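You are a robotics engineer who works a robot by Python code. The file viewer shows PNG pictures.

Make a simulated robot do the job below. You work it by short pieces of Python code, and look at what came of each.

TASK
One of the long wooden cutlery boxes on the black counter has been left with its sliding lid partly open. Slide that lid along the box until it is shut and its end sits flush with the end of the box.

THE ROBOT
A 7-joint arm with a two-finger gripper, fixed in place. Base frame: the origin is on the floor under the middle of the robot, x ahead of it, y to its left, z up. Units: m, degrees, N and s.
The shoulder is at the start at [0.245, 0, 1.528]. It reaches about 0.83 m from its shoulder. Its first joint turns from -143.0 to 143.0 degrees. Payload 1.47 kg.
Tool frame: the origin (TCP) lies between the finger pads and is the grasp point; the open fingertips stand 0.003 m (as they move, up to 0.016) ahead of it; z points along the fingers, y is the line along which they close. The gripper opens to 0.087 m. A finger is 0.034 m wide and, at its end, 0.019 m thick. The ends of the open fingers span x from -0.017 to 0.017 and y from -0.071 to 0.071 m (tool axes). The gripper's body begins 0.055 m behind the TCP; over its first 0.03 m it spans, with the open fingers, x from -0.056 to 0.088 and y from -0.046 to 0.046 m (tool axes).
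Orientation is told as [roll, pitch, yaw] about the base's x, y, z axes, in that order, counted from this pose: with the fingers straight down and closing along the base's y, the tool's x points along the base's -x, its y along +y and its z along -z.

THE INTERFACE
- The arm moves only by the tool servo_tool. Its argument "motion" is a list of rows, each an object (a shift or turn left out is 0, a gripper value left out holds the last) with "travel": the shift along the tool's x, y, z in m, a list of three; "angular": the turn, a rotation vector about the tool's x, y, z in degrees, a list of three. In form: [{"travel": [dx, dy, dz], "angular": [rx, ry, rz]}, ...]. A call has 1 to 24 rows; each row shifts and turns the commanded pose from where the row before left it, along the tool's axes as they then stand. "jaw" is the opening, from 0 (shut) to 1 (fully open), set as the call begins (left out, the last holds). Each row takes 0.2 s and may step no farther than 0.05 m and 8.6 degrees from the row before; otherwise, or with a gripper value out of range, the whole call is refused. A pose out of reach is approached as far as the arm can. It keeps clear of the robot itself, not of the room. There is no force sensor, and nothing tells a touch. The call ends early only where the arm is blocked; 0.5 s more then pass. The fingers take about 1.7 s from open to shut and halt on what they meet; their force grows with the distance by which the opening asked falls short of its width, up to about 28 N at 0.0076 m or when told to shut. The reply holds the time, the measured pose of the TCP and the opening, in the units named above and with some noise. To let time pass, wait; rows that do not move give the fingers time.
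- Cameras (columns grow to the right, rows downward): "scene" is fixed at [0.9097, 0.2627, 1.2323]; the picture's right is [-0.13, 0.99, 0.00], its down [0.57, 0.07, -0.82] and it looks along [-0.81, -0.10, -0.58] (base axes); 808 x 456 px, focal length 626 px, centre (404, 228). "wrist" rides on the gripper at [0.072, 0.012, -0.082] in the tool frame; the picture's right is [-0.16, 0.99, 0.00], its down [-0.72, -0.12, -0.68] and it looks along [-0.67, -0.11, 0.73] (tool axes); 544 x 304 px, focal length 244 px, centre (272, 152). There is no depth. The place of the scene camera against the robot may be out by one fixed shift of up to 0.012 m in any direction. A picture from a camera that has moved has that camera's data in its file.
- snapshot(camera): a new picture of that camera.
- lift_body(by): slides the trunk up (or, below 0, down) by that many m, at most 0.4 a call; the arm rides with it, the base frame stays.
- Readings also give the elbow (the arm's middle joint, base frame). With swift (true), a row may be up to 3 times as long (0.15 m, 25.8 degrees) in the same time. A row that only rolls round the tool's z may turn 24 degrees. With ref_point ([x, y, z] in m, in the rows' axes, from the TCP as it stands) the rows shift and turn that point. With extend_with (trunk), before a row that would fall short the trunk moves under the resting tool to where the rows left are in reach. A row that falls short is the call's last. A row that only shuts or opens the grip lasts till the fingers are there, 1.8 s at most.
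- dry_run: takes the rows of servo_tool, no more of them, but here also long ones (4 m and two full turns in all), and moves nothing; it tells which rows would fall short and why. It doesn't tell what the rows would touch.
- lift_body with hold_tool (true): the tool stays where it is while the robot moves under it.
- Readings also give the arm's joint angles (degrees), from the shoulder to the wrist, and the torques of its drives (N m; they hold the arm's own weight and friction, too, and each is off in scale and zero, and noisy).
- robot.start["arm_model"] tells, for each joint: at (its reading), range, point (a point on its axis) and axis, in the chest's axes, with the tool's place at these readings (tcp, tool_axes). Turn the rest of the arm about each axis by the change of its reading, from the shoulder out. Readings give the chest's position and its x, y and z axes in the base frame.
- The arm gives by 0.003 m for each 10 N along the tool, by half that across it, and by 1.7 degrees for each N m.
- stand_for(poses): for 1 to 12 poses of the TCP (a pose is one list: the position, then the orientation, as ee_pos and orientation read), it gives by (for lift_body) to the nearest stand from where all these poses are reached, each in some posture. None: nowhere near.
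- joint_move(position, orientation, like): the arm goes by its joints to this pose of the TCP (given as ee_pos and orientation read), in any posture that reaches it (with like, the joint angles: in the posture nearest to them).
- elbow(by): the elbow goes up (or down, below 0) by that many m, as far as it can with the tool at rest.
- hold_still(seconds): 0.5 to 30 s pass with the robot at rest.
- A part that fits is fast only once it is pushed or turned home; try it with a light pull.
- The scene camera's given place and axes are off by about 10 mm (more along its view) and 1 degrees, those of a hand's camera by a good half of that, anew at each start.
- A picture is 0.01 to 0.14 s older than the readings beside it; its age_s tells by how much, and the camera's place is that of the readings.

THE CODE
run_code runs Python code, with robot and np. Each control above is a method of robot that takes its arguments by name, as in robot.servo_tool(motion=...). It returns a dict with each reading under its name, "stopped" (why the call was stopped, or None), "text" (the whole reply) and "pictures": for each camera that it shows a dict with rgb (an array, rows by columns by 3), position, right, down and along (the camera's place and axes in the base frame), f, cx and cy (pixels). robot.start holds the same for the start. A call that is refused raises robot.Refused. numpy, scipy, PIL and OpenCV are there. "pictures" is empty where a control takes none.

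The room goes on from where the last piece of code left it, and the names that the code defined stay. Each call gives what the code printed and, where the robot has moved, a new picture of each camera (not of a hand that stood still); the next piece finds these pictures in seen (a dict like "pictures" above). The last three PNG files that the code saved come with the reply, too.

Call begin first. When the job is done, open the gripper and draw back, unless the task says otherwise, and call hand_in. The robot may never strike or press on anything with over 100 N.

Request:
begin()

```text
The code runs in /workdir/runs/start0.
time: 0.0
ee_pos: [0.3858, 0.0424, 0.9547]
orientation: [0.0, 0.0, 0.0]
gripper_width: 0.0868
joint angles: [-25.4, -9.2, -18.8, 36.5, -34.9, -36.3, -7.0]
joint torques: [-0.08, 3.08, -0.25, 2.85, -0.05, -0.01, 0.0]
elbow: [0.2259, 0.064, 1.1587]
trunk travel left (down, up): [-0.818, 0.422]
chest position: [0.0004, -0.0011, 1.4445]
chest axes: [[1.0, -0.0002, 0.0], [0.0002, 1.0, 0.0], [0.0, 0.0, 1.0]]
at 0 s; pictures: scene, wrist
```

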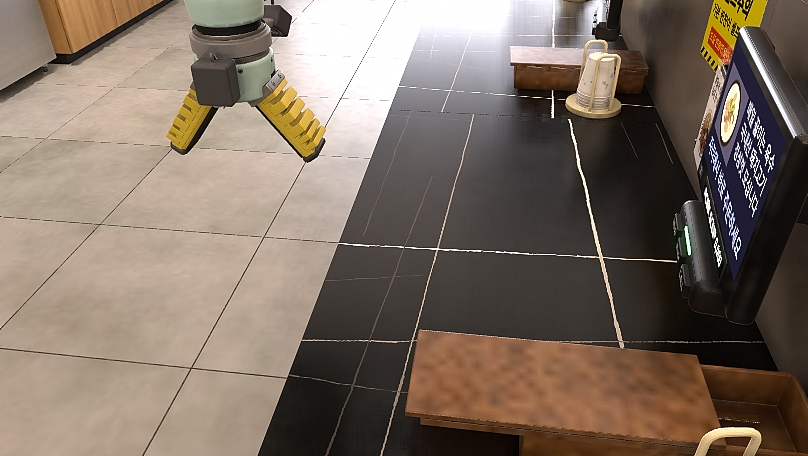

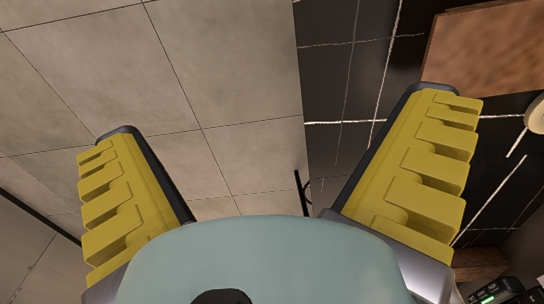

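```python
from PIL import Image
import cv2
print(robot.start.keys())
for k,v in robot.start.items():
    if k not in ('pictures',): print(k, v)
for c,p in robot.start['pictures'].items():
    print(c,{k:v for k,v in p.items() if k!='rgb'})
def save(p,name,s=2,crop=None):
    im=p['rgb'] if isinstance(p,dict) else p
    if crop: im=im[crop[1]:crop[3],crop[0]:crop[2]]
    im=cv2.resize(im,None,fx=s,fy=s,interpolation=cv2.INTER_CUBIC)
    Image.fromarray(im).save(name)
S0=robot.start['pictures']['scene']; W0=robot.start['pictures']['wrist']
save(S0,'a.png',2); save(S0,'b.png',4,(380,300,808,456)); save(W0,'c.png',3)
```

```text
dict_keys(['stopped', 'text', 'time', 'ee_pos', 'orientation', 'gripper_width', 'joint angles', 'joint torques', 'elbow', 'trunk travel left (down, up)', 'chest position', 'chest axes', 'pictures', 'arm_model'])
stopped None
text time: 0.0
ee_pos: [0.3858, 0.0424, 0.9547]
orientation: [0.0, 0.0, 0.0]
gripper_width: 0.0868
joint angles: [-25.4, -9.2, -18.8, 36.5, -34.9, -36.3, -7.0]
joint torques: [-0.08, 3.08, -0.25, 2.85, -0.05, -0.01, 0.0]
elbow: [0.2259, 0.064, 1.1587]
trunk travel left (down, up): [-0.818, 0.422]
chest position: [0.0004, -0.0011, 1.4445]
chest axes: [[1.0, -0.0002, 0.0], [0.0002, 1.0, 0.0], [0.0, 0.0, 1.0]]
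time 0.0
ee_pos [0.3858, 0.0424, 0.9547]
orientation [0.0, 0.0, 0.0]
gripper_width 0.0868
joint angles [-25.4, -9.2, -18.8, 36.5, -34.9, -36.3, -7.0]
joint torques [-0.08, 3.08, -0.25, 2.85, -0.05, -0.01, 0.0]
elbow [0.2259, 0.064, 1.1587]
trunk travel left (down, up) [-0.818, 0.422]
chest position [0.0004, -0.0011, 1.4445]
chest axes [[1.0, -0.0002, 0.0], [0.0002, 1.0, 0.0], [0.0, 0.0, 1.0]]
arm_model {'at': [-25.36, -9.22, -18.81, 36.53, -34.85, -36.3, -7.03], 'range': [[-141.0, 141.0], [-24.0, 37.0], [-36.0, 36.0], [-17.0, 37.0], [-164.0, 164.0], [-39.0, 39.0], [-172.0, 172.0]], 'point': [[0.245, 0.0, 0.085], [0.2248, -0.0096, -0.0909], [0.1799, -0.0141, -0.1719], [0.2246, 0.0629, -0.2843], [0.2687, 0.0575, -0.269], [0.386, 0.043, -0.3053], [0.386, 0.043, -0.3653]], 'axis': [[0.0, 0.0, -1.0], [1.2849, -2.7109, 0.0], [-1.6008, -0.7587, 0.9284], [0.3327, -3.3485, -2.1627], [0.939, -0.1159, 0.3239], [-0.3675, -2.9774, -0.0001], [-0.0002, 0.0001, -1.0]], 'slides': [False, False, False, False, False, False, False], 'tcp': [0.386, 0.043, -0.4877], 'tool_axes': [[-1.0, 0.0001, 0.0002], [0.0001, 1.0, 0.0001], [-0.0002, 0.0001, -1.0]]}
scene {'position': array([0.9097, 0.2627, 1.2323]), 'right': array([-0.1287,  0.9917,  0.    ]), 'down': array([ 0.5738,  0.0744, -0.8156]), 'along': array([-0.8088, -0.1049, -0.5786]), 'f': 626.4, 'cx': 404.0, 'cy': 228.0, 'age_s': 0.083}
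wrist {'position': array([0.3138, 0.0548, 1.0386]), 'right': array([ 0.1575,  0.9875, -0.0012]), 'down': array([ 0.7225, -0.1144,  0.6819]), 'along': array([ 0.6732, -0.1082, -0.7316]), 'f': 244.2, 'cx': 272.0, 'cy': 152.0, 'age_s': 0.096}
at 0 s; pictures: a.png, b.png, c.png
```

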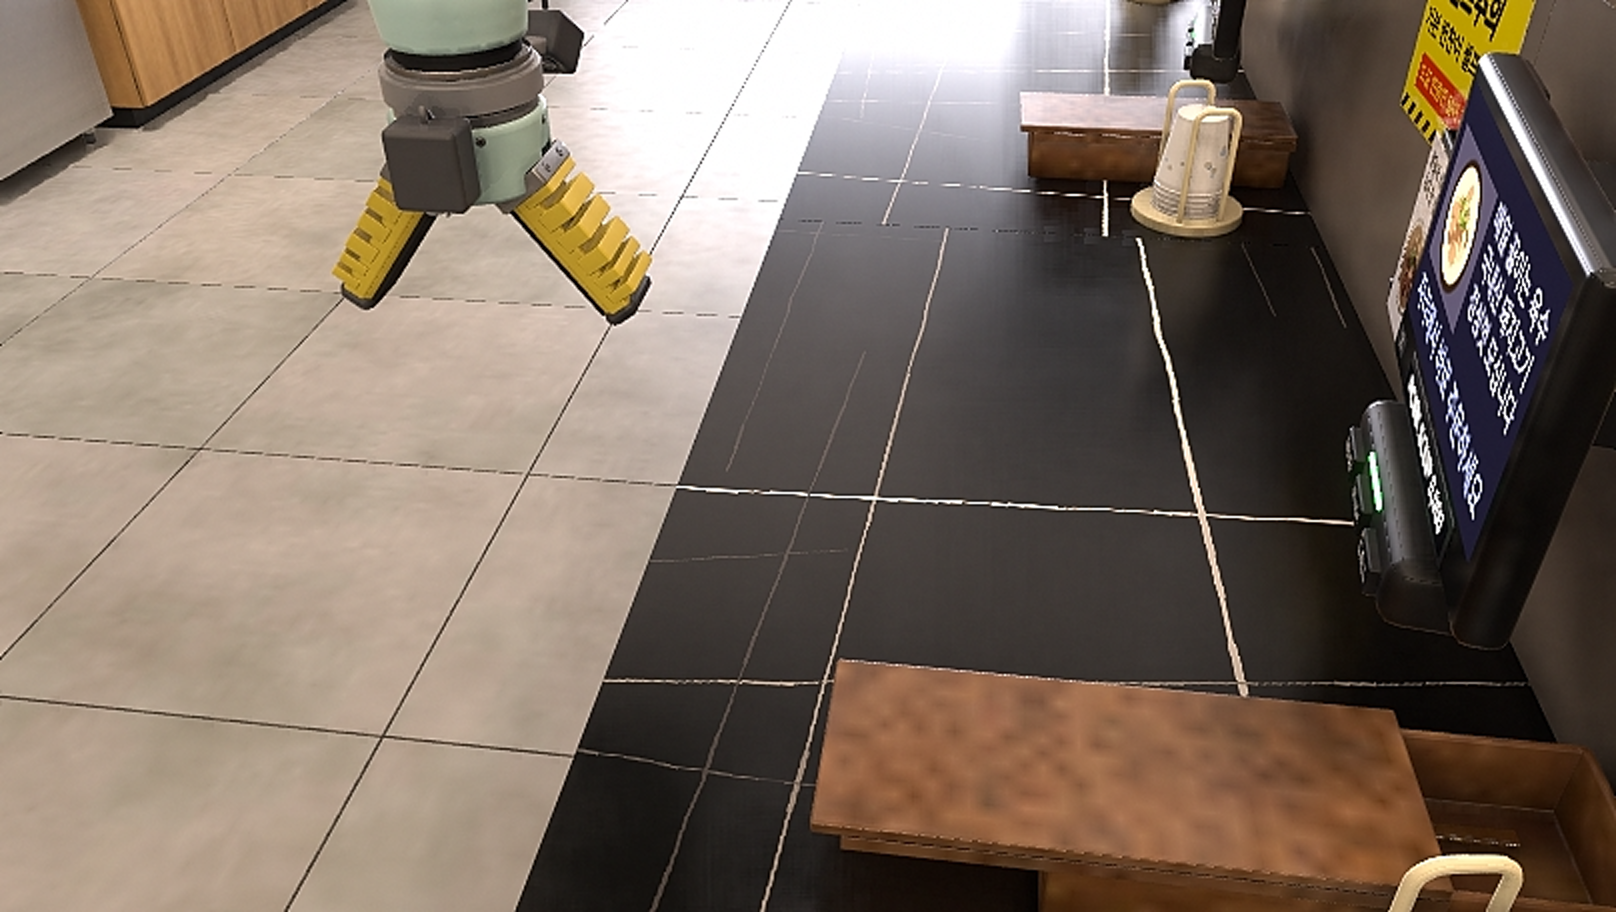

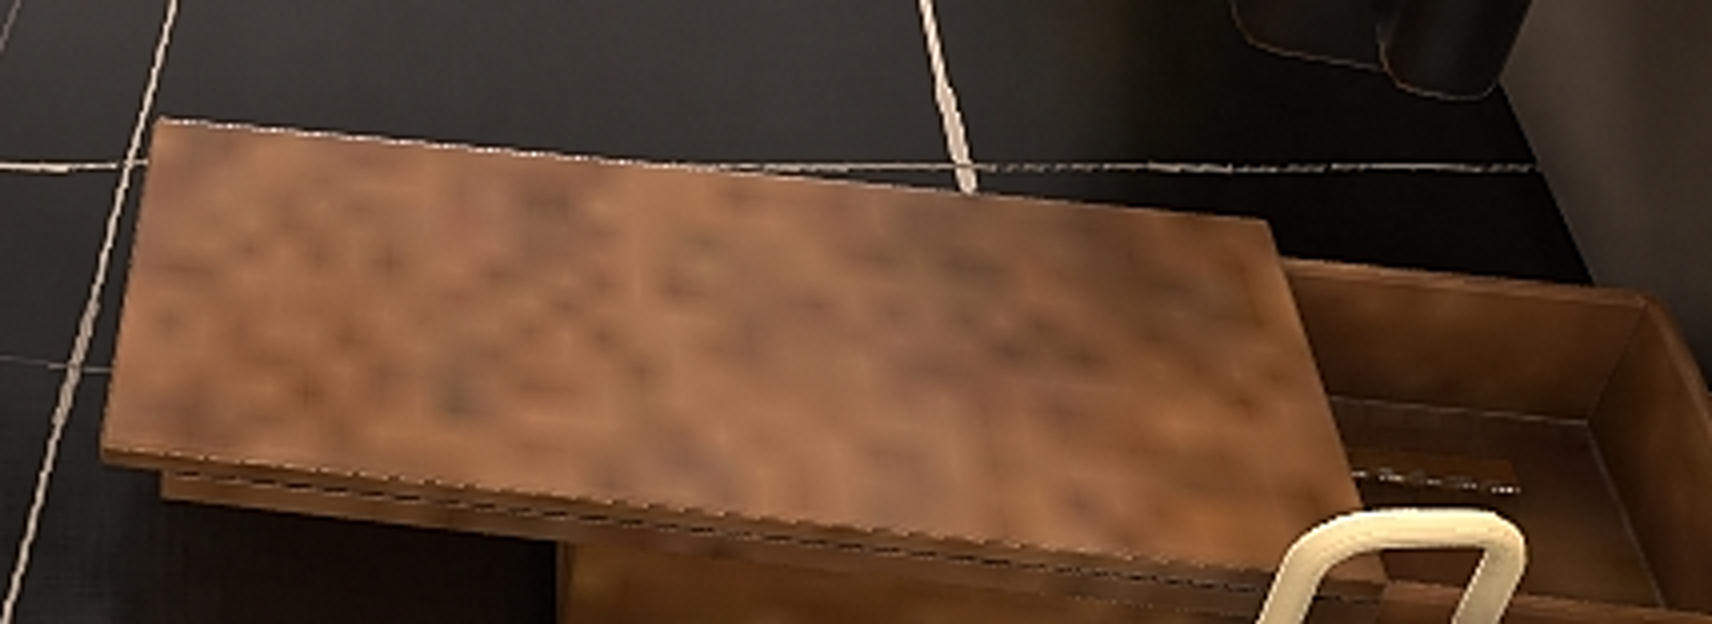

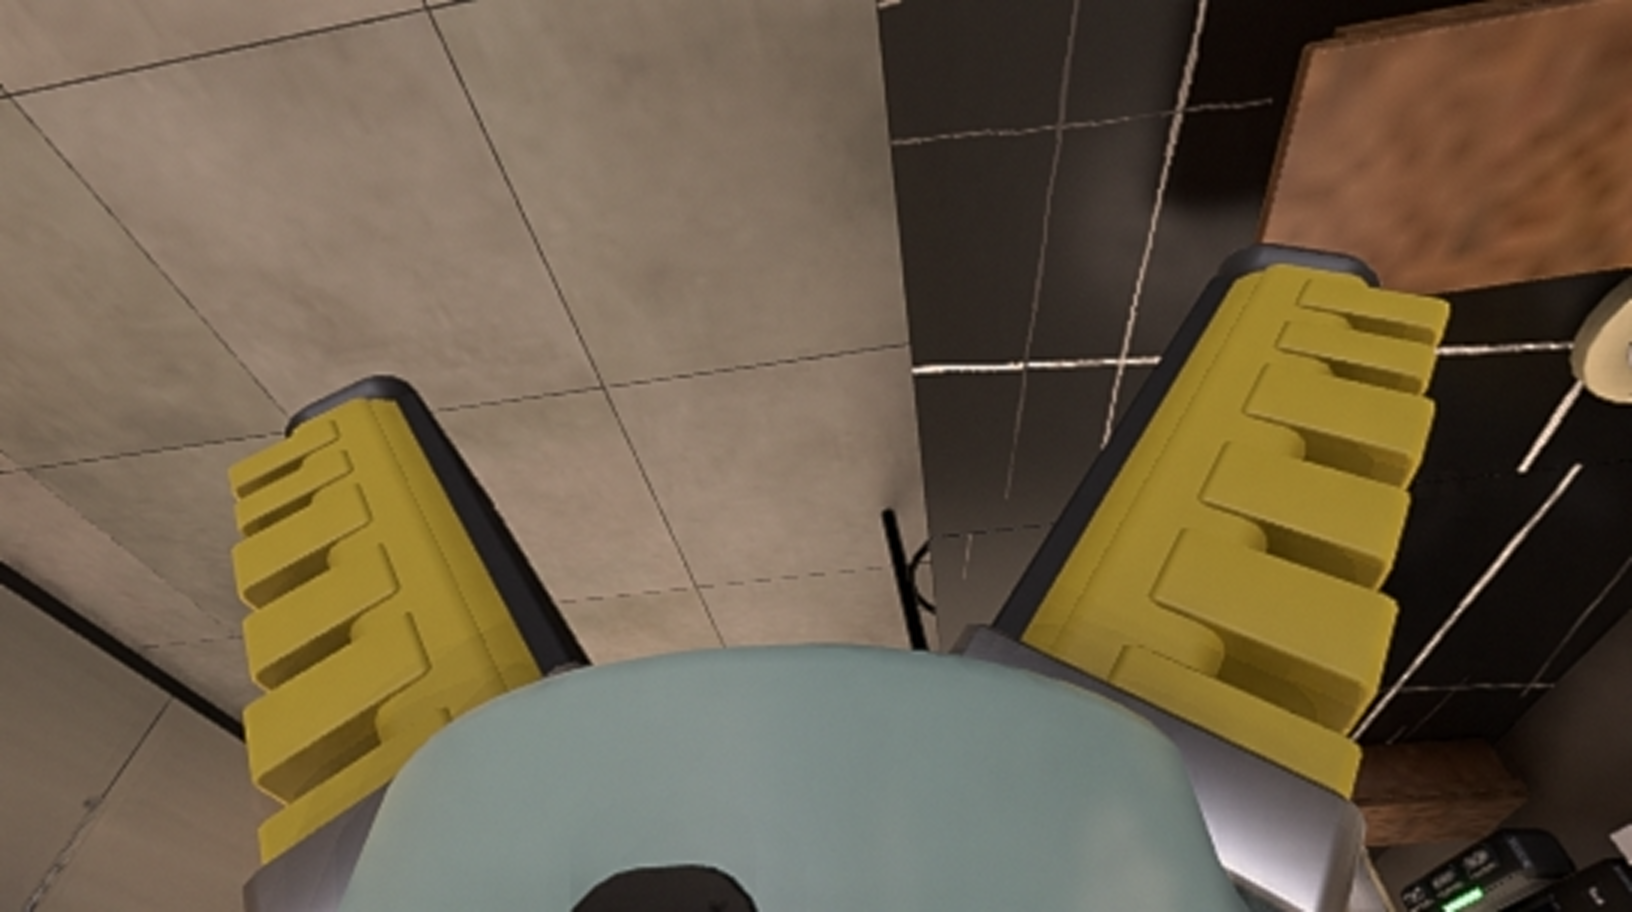

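```python
def ray(p,u,v):
    d=np.array(p['along'])+np.array(p['right'])*(u-p['cx'])/p['f']+np.array(p['down'])*(v-p['cy'])/p['f']
    return np.array(p['position']),d/np.linalg.norm(d)
def tri(*obs):
    A=np.zeros((3,3));b=np.zeros(3)
    for p,u,v in obs:
        o,d=ray(p,u,v);M=np.eye(3)-np.outer(d,d);A+=M;b+=M@o
    x=np.linalg.solve(A,b)
    res=[np.linalg.norm(np.cross(x-ray(p,u,v)[0],ray(p,u,v)[1])) for p,u,v in obs]
    return x.round(4),np.round(res,4)
def onz(p,u,v,z):
    o,d=ray(p,u,v);return (o+d*(z-o[2])/d[2]).round(4)
def proj(p,X):
    d=np.array(X)-p['position'];z=d@p['along']
    return np.array([p['cx']+p['f']*(d@p['right'])/z,p['cy']+p['f']*(d@p['down'])/z])
print(tri((S0,420,330),(W0,437,15)))
print(tri((S0,339,243),(W0,304,123)))
print(tri((S0,302,340),(W0,304,123)))
print(tri((S0,288,375),(W0,297,48)))
print(tri((S0,325,280),(W0,297,48)))
print(tri((S0,395,276),(W0,353,42)))
print(tri((S0,424,275),(W0,424,34)))
for z in (0.78,0.8,0.82,0.84):
    print(z,[onz(S0,*q,z) for q in [(420,330),(405.5,411),(697,355),(726,445)]])
```

```text
(array([0.4137, 0.218 , 0.7428]), array([0.0021, 0.0021]))
(array([0.4333, 0.0987, 0.8661]), array([0.0375, 0.0375]))
(array([0.4932, 0.0862, 0.7896]), array([0.0216, 0.0216]))
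(array([0.4463, 0.0694, 0.6836]), array([0.0001, 0.0001]))
(array([0.4015, 0.0867, 0.7878]), array([0.0224, 0.0224]))
(array([0.4014, 0.153 , 0.7925]), array([0.0344, 0.0344]))
(array([0.4043, 0.2009, 0.8005]), array([0.0191, 0.0191]))
0.78 [array([0.4528, 0.2198, 0.78  ]), array([0.5545, 0.218 , 0.78  ]), array([0.4521, 0.4901, 0.78  ]), array([0.5545, 0.4889, 0.78  ])]
0.8 [array([0.473 , 0.2217, 0.8   ]), array([0.5702, 0.2199, 0.8   ]), array([0.4723, 0.4801, 0.8   ]), array([0.5703, 0.4789, 0.8   ])]
0.82 [array([0.4932, 0.2236, 0.82  ]), array([0.5859, 0.2219, 0.82  ]), array([0.4926, 0.47  , 0.82  ]), array([0.586 , 0.4689, 0.82  ])]
0.84 [array([0.5134, 0.2255, 0.84  ]), array([0.6016, 0.2239, 0.84  ]), array([0.5128, 0.4599, 0.84  ]), array([0.6017, 0.4589, 0.84  ])]
at 0 s; pictures: none, as the robot has not moved
```

```python
from scipy.spatial.transform import Rotation as Rot
R0=np.diag([-1.,1,-1])
def Rof(o): return Rot.from_euler('xyz',o,degrees=True).as_matrix()@R0
cur={'p':np.array(robot.start['ee_pos']),'R':Rof(robot.start['orientation'])}
last=robot.start
def rows_to(p,R,p0=None,Rs=None,step=0.03,astep=6,n=None):
    p0=cur['p'] if p0 is None else p0; Rs=cur['R'] if Rs is None else Rs
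    p=np.array(p,float)
    rv=Rot.from_matrix(Rs.T@R).as_rotvec()
    if n is None: n=int(max(1,np.ceil(np.linalg.norm(p-p0)/step),np.ceil(np.degrees(np.linalg.norm(rv))/astep)))
    rows=[];Rk=Rs.copy()
    for i in range(n):
        rows.append({'travel':(Rk.T@((p-p0)/n)).tolist(),'angular':np.degrees(rv/n).tolist()})
        Rk=Rk@Rot.from_rotvec(rv/n).as_matrix()
    return rows
def show(r):
    print({k:r[k] for k in ('time','ee_pos','orientation','gripper_width','joint angles','joint torques','elbow','stopped') if k in r})
def go(p,o,jaw=None,step=0.03,astep=6,**kw):
    global last
    R=Rof(o);rows=rows_to(p,R,step=step,astep=astep)
    for i in range(0,len(rows),24):
        a=dict(motion=rows[i:i+24],**kw)
        if jaw is not None:a['jaw']=jaw
        r=robot.servo_tool(**a);last=r
        if r['stopped']:
            print('STOPPED',r['text']);cur['p']=np.array(r['ee_pos']);cur['R']=Rof(r['orientation']);return r
    cur['p']=np.array(p,float);cur['R']=R
    show(r);return r
def dry(p,o):
    r=robot.dry_run(motion=rows_to(p,Rof(o),step=0.05,astep=8));print(r['text'])
dry([0.36,0.27,0.93],[0,0,0])
save(S0,'a.png',8,(490,20,670,130))
```

```text
every row is in reach
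at 0 s; pictures: scene, wrist, a.png
```

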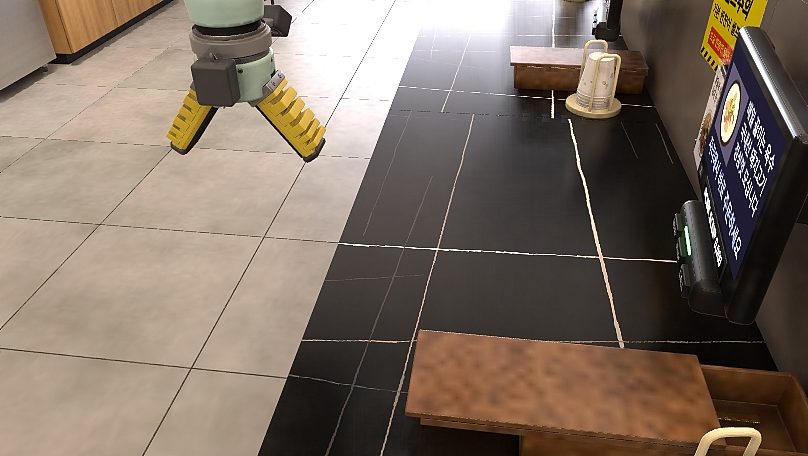

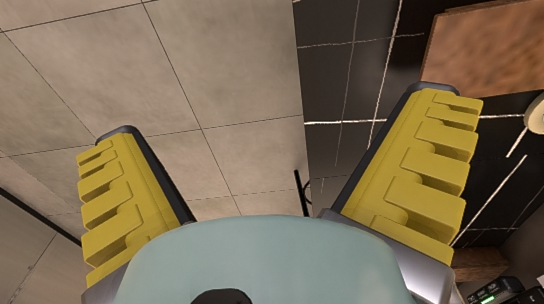

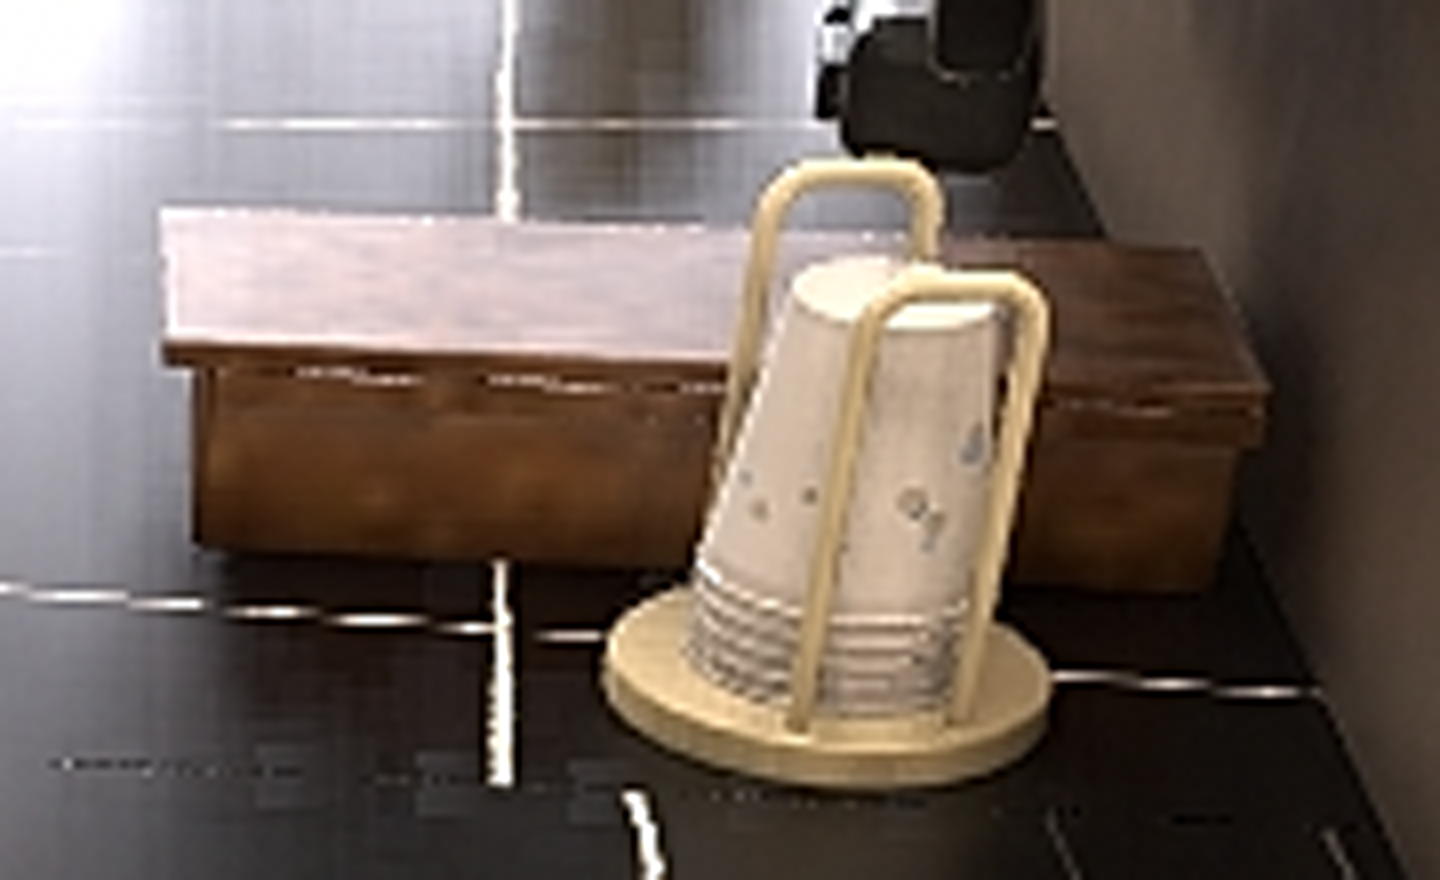

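```python
r=go([0.36,0.30,0.92],[0,0,0])
W1=robot.snapshot(camera='wrist')['pictures']['wrist']
save(W1,'a.png',3)
```

```text
{'time': 2.3, 'ee_pos': [0.3604, 0.3011, 0.9216], 'orientation': [-0.3, -0.1, 0.0], 'gripper_width': 0.0868, 'joint angles': [-27.7, 2.0, -28.8, 16.4, -58.0, -27.6, 48.3], 'joint torques': [0.26, 8.25, -4.98, 1.09, 0.07, 0.13, -0.02], 'elbow': [0.2559, 0.1867, 1.1821], 'stopped': None}
at 2 s; pictures: scene, wrist, a.png
```

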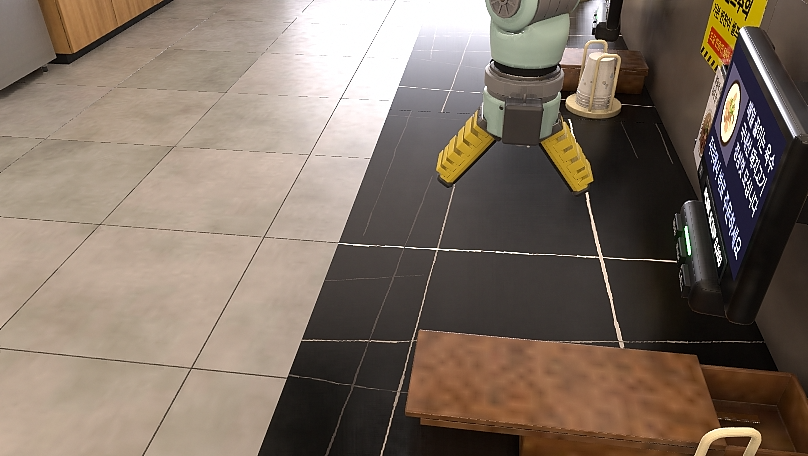

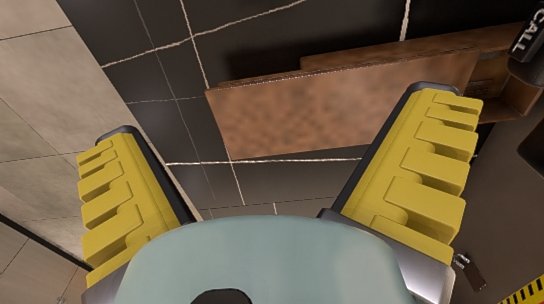

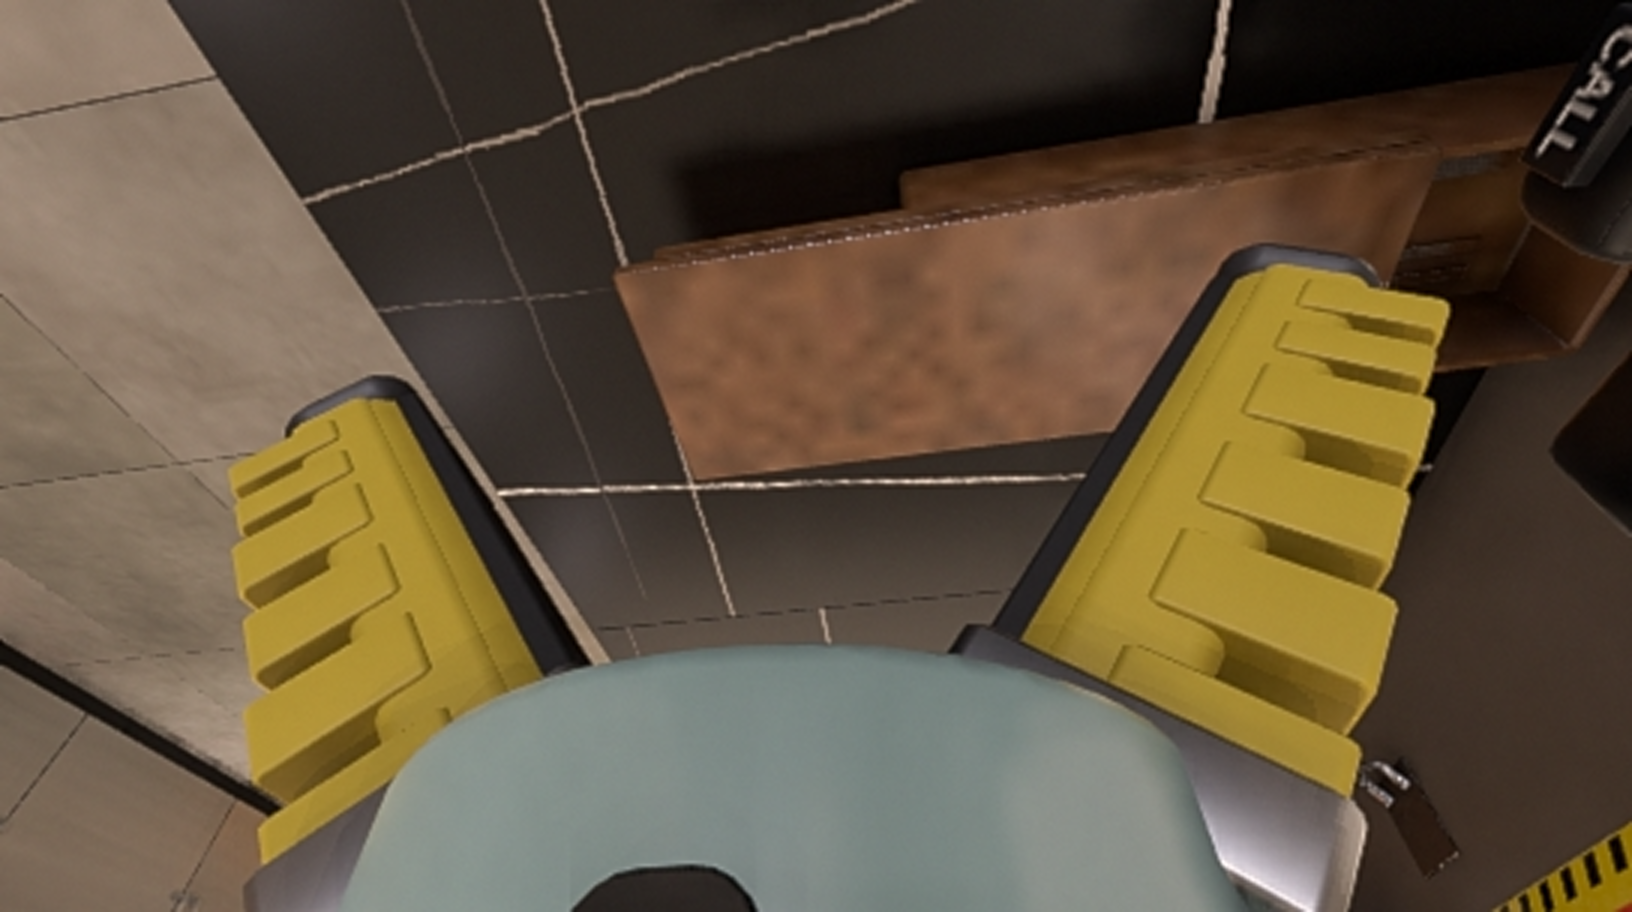

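```python
def w3(p,u,v): return (p,(u+0.5)/3-0.5,(v+0.5)/3-0.5)
def s4(u,v): return (S0,380+(u+0.5)/4-0.5,300+(v+0.5)/4-0.5)
print('lid -x-y',tri(s4(158,119),w3(W1,614,274),w3(W0,1312,46)))
print('lid -x-y W only',tri(w3(W1,614,274),w3(W0,1312,46)))
print('lid +x-y',tri(s4(102,446),w3(W1,694,479)))
print('lid -x+y',tri(s4(1268,221),w3(W1,1440,150)))
print('vein',tri((S0,302,340),w3(W1,380,311)),tri((S0,288,375),w3(W1,380,311),w3(W0,893,144)), tri((S0,339,243),w3(W1,306,201)),tri((S0,302,340),w3(W1,306,201)))
for z in (0.68,0.685,0.69): print('box bottom corner',onz(*w3(W1,903,172),z))
for z in (0.735,0.743): print('box far top',onz(*s4(1650,292),z), onz(*w3(W1,1580,345),z), onz(*s4(558,545),z))
save(W1,'a.png',8,(190,40,330,120))
save(W1,'b.png',8,(420,10,544,140))
```

```text
lid -x-y (array([0.4141, 0.2154, 0.7462]), array([0.0026, 0.0028, 0.0035]))
lid -x-y W only (array([0.4108, 0.2149, 0.7527]), array([0.001, 0.001]))
lid +x-y (array([0.5281, 0.2137, 0.7465]), array([0.0007, 0.0007]))
lid -x+y (array([0.4149, 0.5089, 0.744 ]), array([0.0009, 0.0009]))
vein (array([0.4292, 0.0883, 0.721 ]), array([0.0043, 0.0043])) (array([0.4462, 0.0689, 0.6857]), array([0.0017, 0.0023, 0.0012])) (array([0.3537, 0.129 , 0.7944]), array([0.0172, 0.0172])) (array([0.3898, 0.0685, 0.6853]), array([0.0032, 0.0032]))
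box bottom corner [0.4201 0.3295 0.68  ]
box bottom corner [0.4181 0.3292 0.685 ]
box bottom corner [0.416 0.329 0.69 ]
box far top [0.4194 0.6043 0.735 ] [0.5186 0.6114 0.735 ] [0.5337 0.3225 0.735 ]
box far top [0.4273 0.5988 0.743 ] [0.5117 0.6024 0.743 ] [0.5398 0.3215 0.743 ]
at 2 s; pictures: a.png, b.png
```

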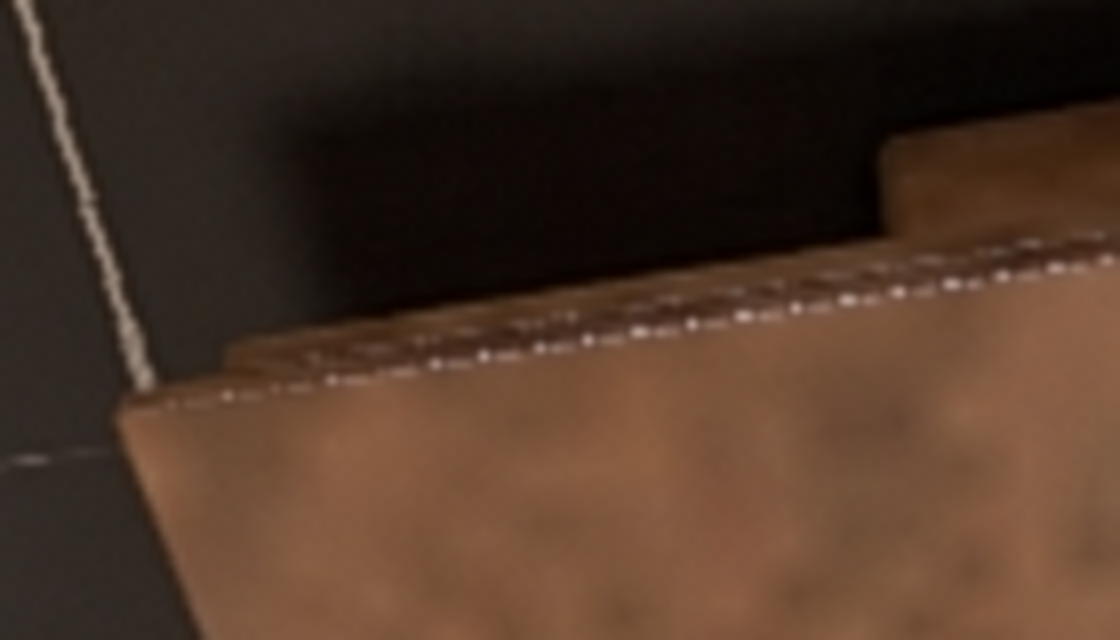

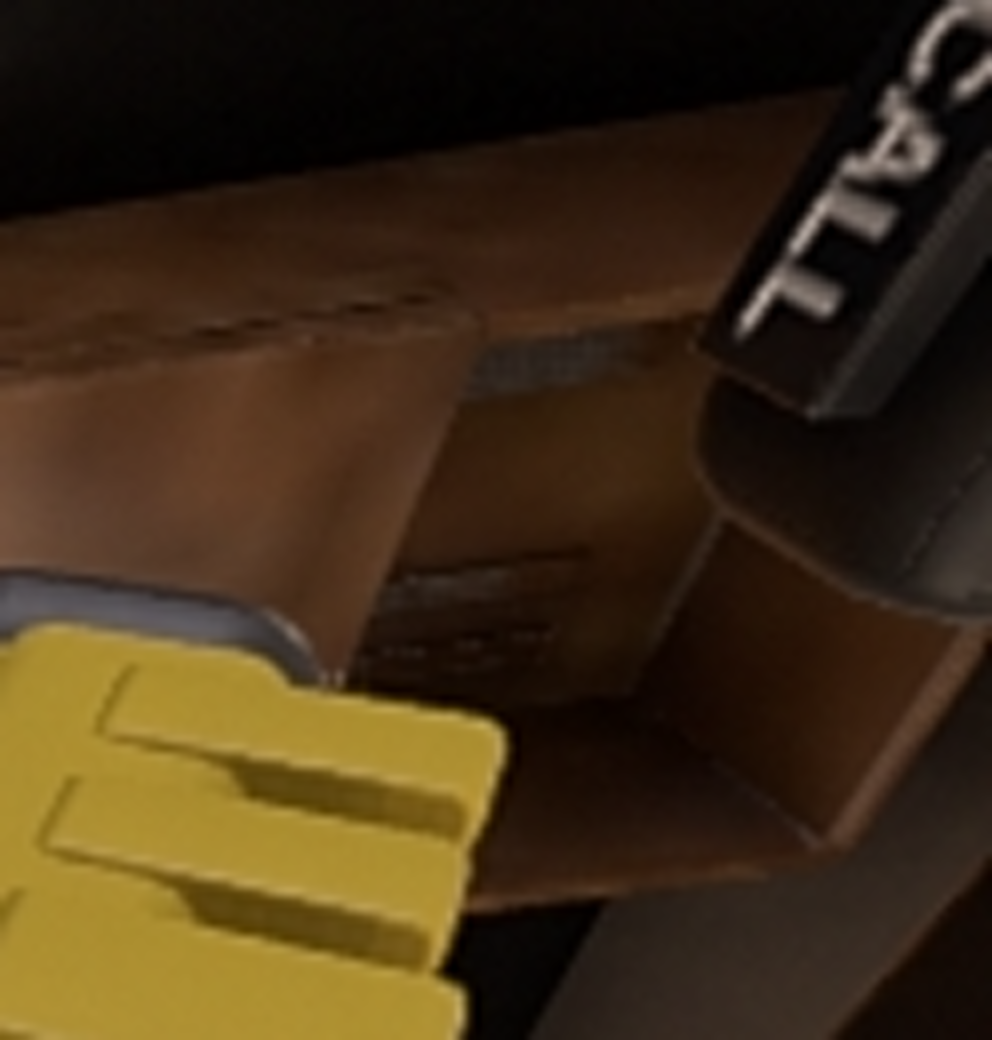

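```python
for yaw in (90,0,-90):
    print(yaw, robot.stand_for(poses=[[0.471,0.15,0.85,0,0,yaw],[0.471,0.17,0.73,0,0,yaw],[0.471,0.31,0.73,0,0,yaw]])['text'])
def drypath(pts):
    p0=cur['p'];Rs=cur['R'];rows=[]
    for p,o in pts:
        R=Rof(o);rows+=rows_to(p,R,p0,Rs,step=0.1,astep=30);p0=np.array(p,float);Rs=R
    print(len(rows),robot.dry_run(motion=rows)['text'])
drypath([([0.471,0.14,0.90],[0,0,90]),([0.471,0.14,0.73],[0,0,90]),([0.471,0.31,0.73],[0,0,90])])
```

```text
90 by: -0.2
0 by: -0.2
-90 by: -0.2
7 would fall short: row 5, 6, 7 (row 5: the arm is stretched; short by 0.037 m and 0.0 degrees; the last pose is in reach with the trunk moved by -0.2 m; with extend_with the robot looks for a place from which the rows are in reach)
at 2 s; pictures: scene, wrist
```

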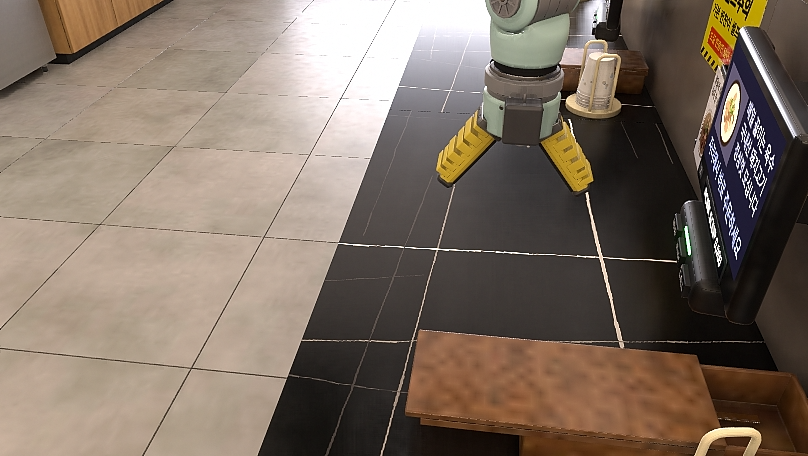

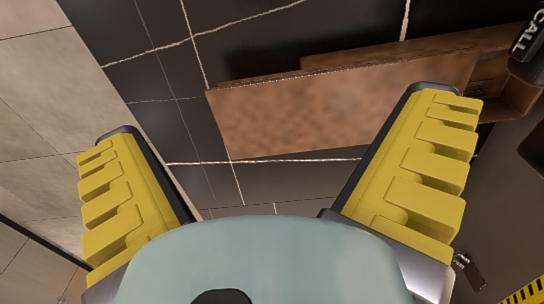

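```python
drypath([([0.471,0.15,0.96],[0,0,90])])
r=go([0.471,0.15,0.96],[0,0,90])
r=robot.lift_body(by=-0.13);show(r);print(r['text'])
cur['p']=cur['p']+np.array([0,0,-0.13])
W2=robot.snapshot(camera='wrist')['pictures']['wrist']
save(W2,'a.png',3)
```

```text
3 every row is in reach
{'time': 5.8, 'ee_pos': [0.4703, 0.1505, 0.9613], 'orientation': [0.0, -0.2, 90.2], 'gripper_width': 0.0868, 'joint angles': [-22.7, 0.1, -20.2, 28.2, -42.5, -35.8, -82.5], 'joint torques': [-0.31, 8.4, -1.58, 2.69, -0.16, 0.06, 0.04], 'elbow': [0.3079, 0.1294, 1.1673], 'stopped': None}
{'time': 8.5, 'ee_pos': [0.4706, 0.1508, 0.8319], 'orientation': [0.1, -0.2, 90.1], 'gripper_width': 0.0868, 'joint angles': [-22.8, 0.1, -20.1, 28.2, -42.4, -35.8, -82.3], 'joint torques': [-0.04, 8.39, -1.61, 2.6, -0.05, 0.04, 0.01], 'elbow': [0.3076, 0.1292, 1.0383], 'stopped': None}
time: 8.5
ee_pos: [0.4706, 0.1508, 0.8319]
orientation: [0.1, -0.2, 90.1]
gripper_width: 0.0868
joint angles: [-22.8, 0.1, -20.1, 28.2, -42.4, -35.8, -82.3]
joint torques: [-0.04, 8.39, -1.61, 2.6, -0.05, 0.04, 0.01]
elbow: [0.3076, 0.1292, 1.0383]
trunk travel left (down, up): [-0.688, 0.552]
chest position: [0.0007, 0.0, 1.3151]
chest axes: [[1.0, 0.0, 0.0], [0.0, 1.0, 0.0], [0.0, 0.0, 1.0]]
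at 9 s; pictures: scene, wrist, a.png
```

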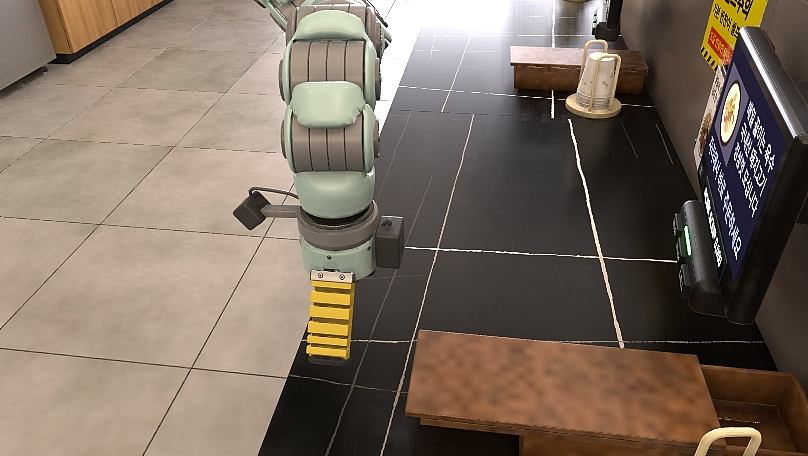

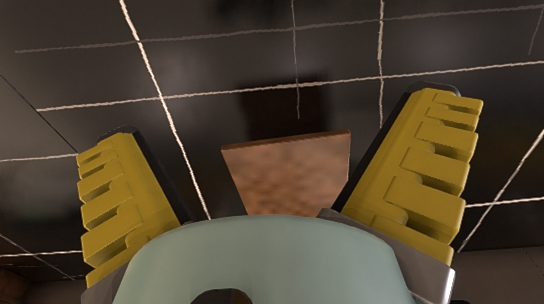

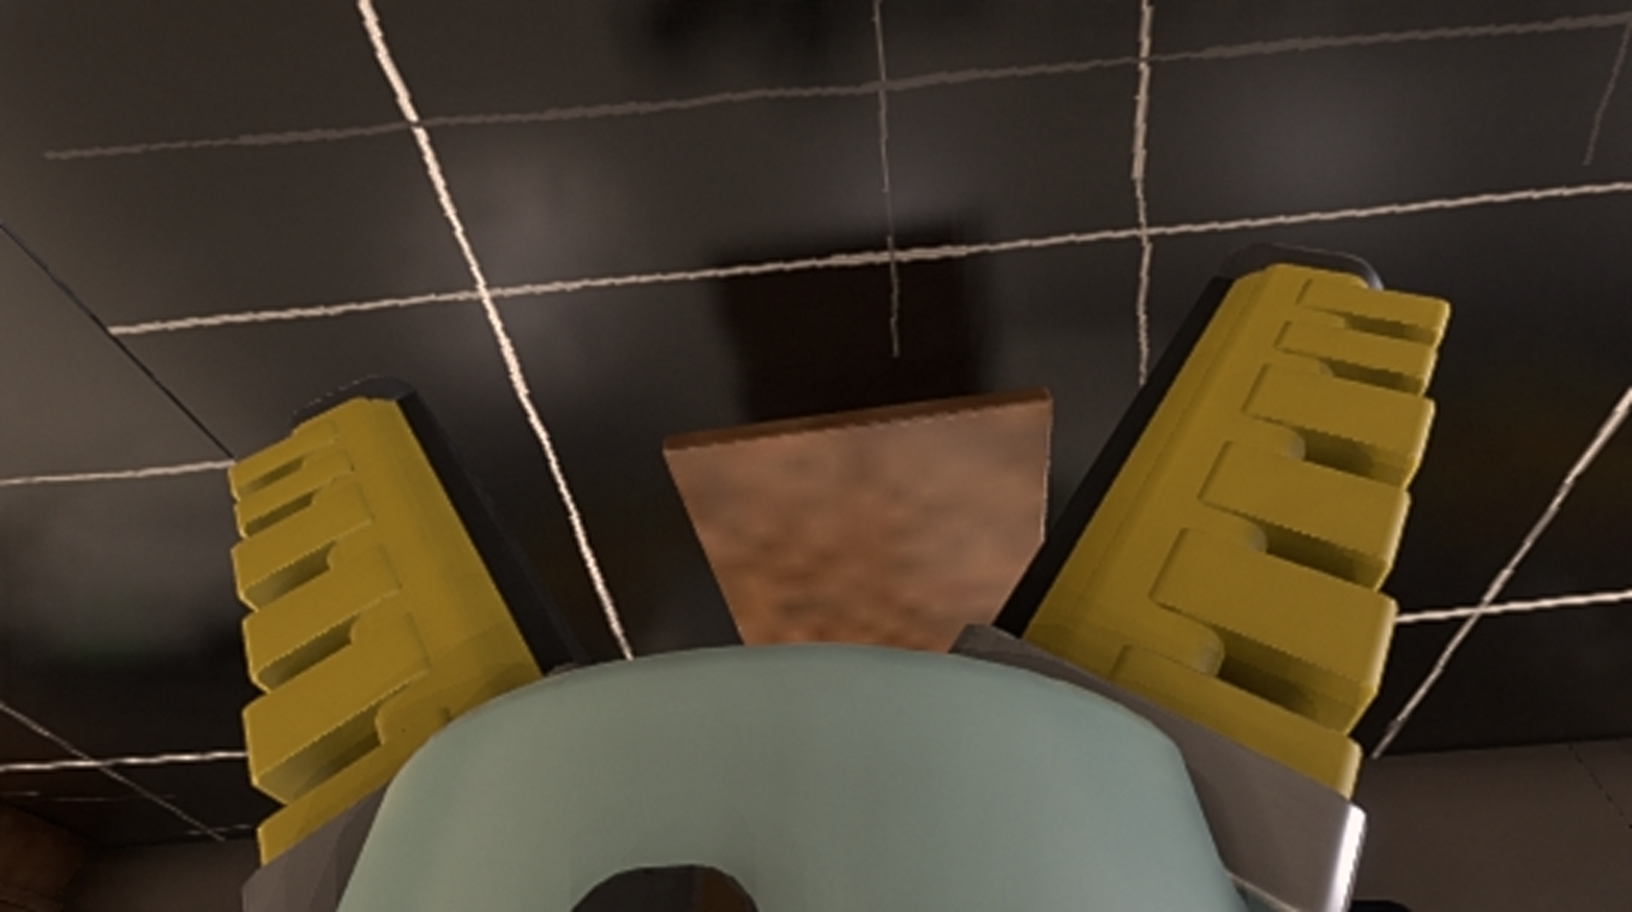

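```python
print('lid -x-y',tri(w3(W2,1051,401),w3(W1,614,274),w3(W0,1312,46)))
print('lid +x-y',tri(w3(W2,665,452),w3(W1,694,479)))
print('vein',tri(w3(W2,883,87),w3(W1,528,297),w3(W0,1060,127)), tri(w3(W2,1143,233),w3(W1,577,110)), tri(w3(W2,485,293),w3(W1,694,487),w3(W0,1125,361)))
r=robot.lift_body(by=-0.06);show(r)
cur['p']=cur['p']+np.array([0,0,-0.06])
W3=robot.snapshot(camera='wrist')['pictures']['wrist']
save(W3,'a.png',3)
r=robot.servo_tool(motion=[{}],jaw=0.0);show(r)
drypath([([0.471,0.17,0.735],[0,0,90]),([0.471,0.25,0.735],[0,0,90]),([0.471,0.32,0.735],[0,0,90])])
```

```text
lid -x-y (array([0.4124, 0.2153, 0.7509]), array([0.0017, 0.001 , 0.002 ]))
lid +x-y (array([0.5257, 0.2151, 0.7516]), array([0.0018, 0.0018]))
vein (array([0.4495, 0.1448, 0.6886]), array([0.0013, 0.0008, 0.0015])) (array([0.371 , 0.2009, 0.6896]), array([0.0007, 0.0007])) (array([0.5901, 0.1895, 0.6892]), array([0.0031, 0.0014, 0.003 ]))
{'time': 9.8, 'ee_pos': [0.4702, 0.1511, 0.7724], 'orientation': [0.0, -0.2, 90.0], 'gripper_width': 0.0868, 'joint angles': [-22.9, 0.1, -20.3, 28.2, -42.9, -35.8, -82.5], 'joint torques': [0.3, 8.19, -1.53, 2.57, 0.07, 0.0, 0.05], 'elbow': [0.3106, 0.1309, 0.9779], 'stopped': None}
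{'time': 11.7, 'ee_pos': [0.4702, 0.1509, 0.772], 'orientation': [0.1, -0.2, 90.0], 'gripper_width': 0.0002, 'joint angles': [-22.8, 0.1, -20.3, 28.2, -42.8, -35.8, -82.4], 'joint torques': [0.0, 8.35, -1.61, 2.53, -0.04, 0.05, 0.01], 'elbow': [0.3083, 0.1281, 0.975], 'stopped': None}
3 every row is in reach
at 12 s; pictures: scene, wrist, a.png
```

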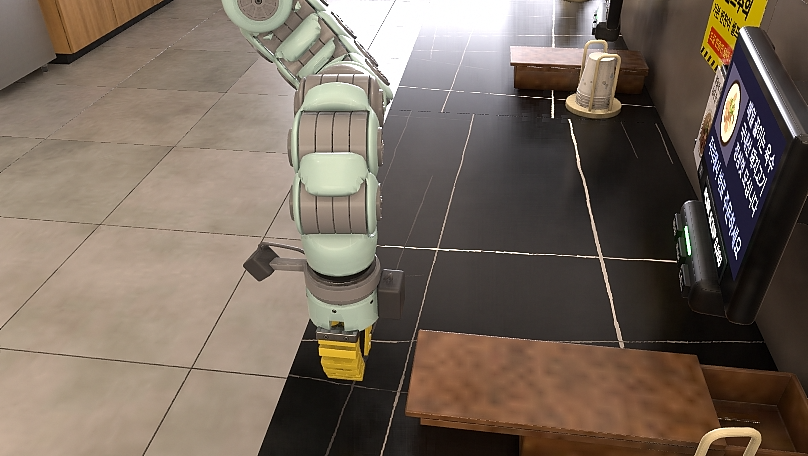

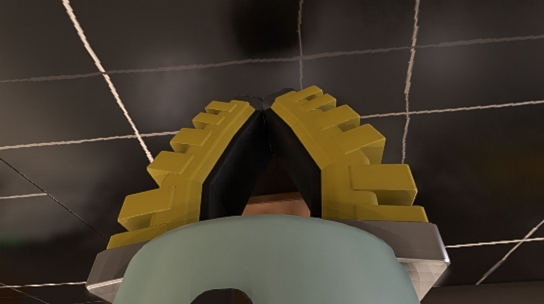

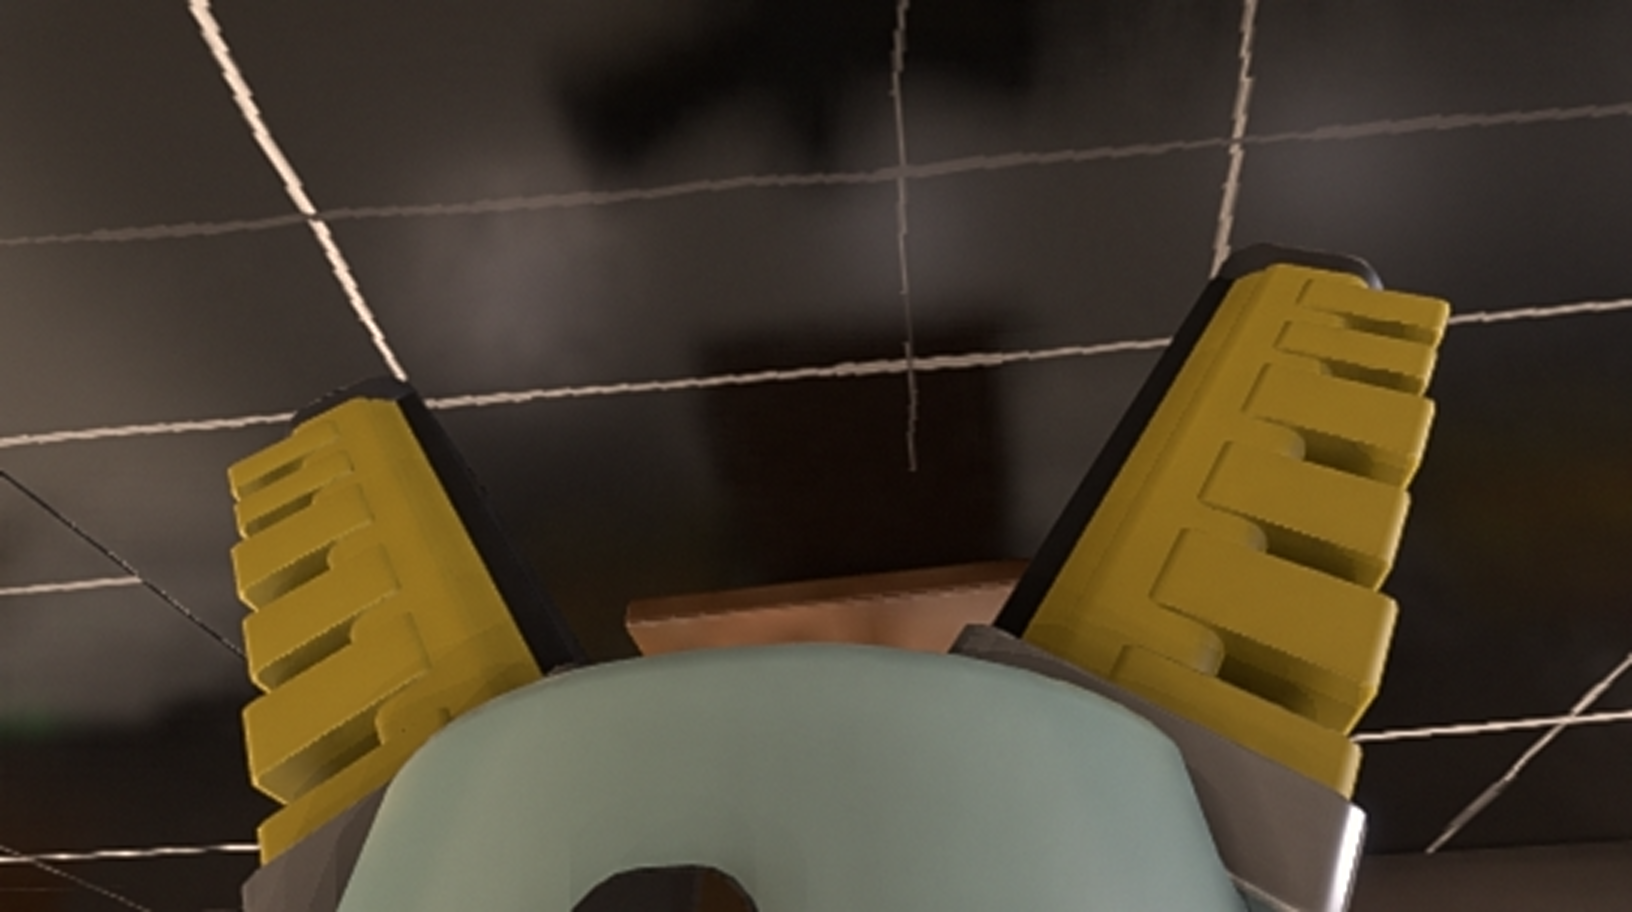

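```python
print(tri(w3(W2,665,452),w3(W1,694,479),w3(W3,626,621)))
r=go([0.469,0.16,0.742],[0,0,90],step=0.015)
r=go([0.469,0.185,0.742],[0,0,90],step=0.008)
def snap():
    return robot.snapshot(camera='scene')['pictures']['scene'],robot.snapshot(camera='wrist')['pictures']['wrist']
S4,W4=snap()
save(S4,'a.png',3,(280,240,808,456));save(W4,'b.png',3)
```

```text
(array([0.5262, 0.2151, 0.7525]), array([0.001 , 0.0027, 0.0017]))
{'time': 12.6, 'ee_pos': [0.4688, 0.1603, 0.7428], 'orientation': [0.2, -0.1, 90.0], 'gripper_width': 0.0002, 'joint angles': [-18.8, 0.0, -20.4, 25.4, -41.2, -33.0, -78.8], 'joint torques': [-0.43, 8.15, -2.45, 2.54, -0.02, 0.05, -0.05], 'elbow': [0.3087, 0.1274, 0.968], 'stopped': None}
{'time': 13.8, 'ee_pos': [0.4685, 0.1854, 0.7436], 'orientation': [0.1, -0.1, 90.0], 'gripper_width': 0.0002, 'joint angles': [-19.8, 1.0, -21.3, 23.9, -42.9, -32.4, -74.1], 'joint torques': [-0.06, 8.87, -2.68, 2.23, 0.04, 0.07, 0.02], 'elbow': [0.3142, 0.1399, 0.974], 'stopped': None}
at 14 s; pictures: scene, wrist, a.png, b.png
```

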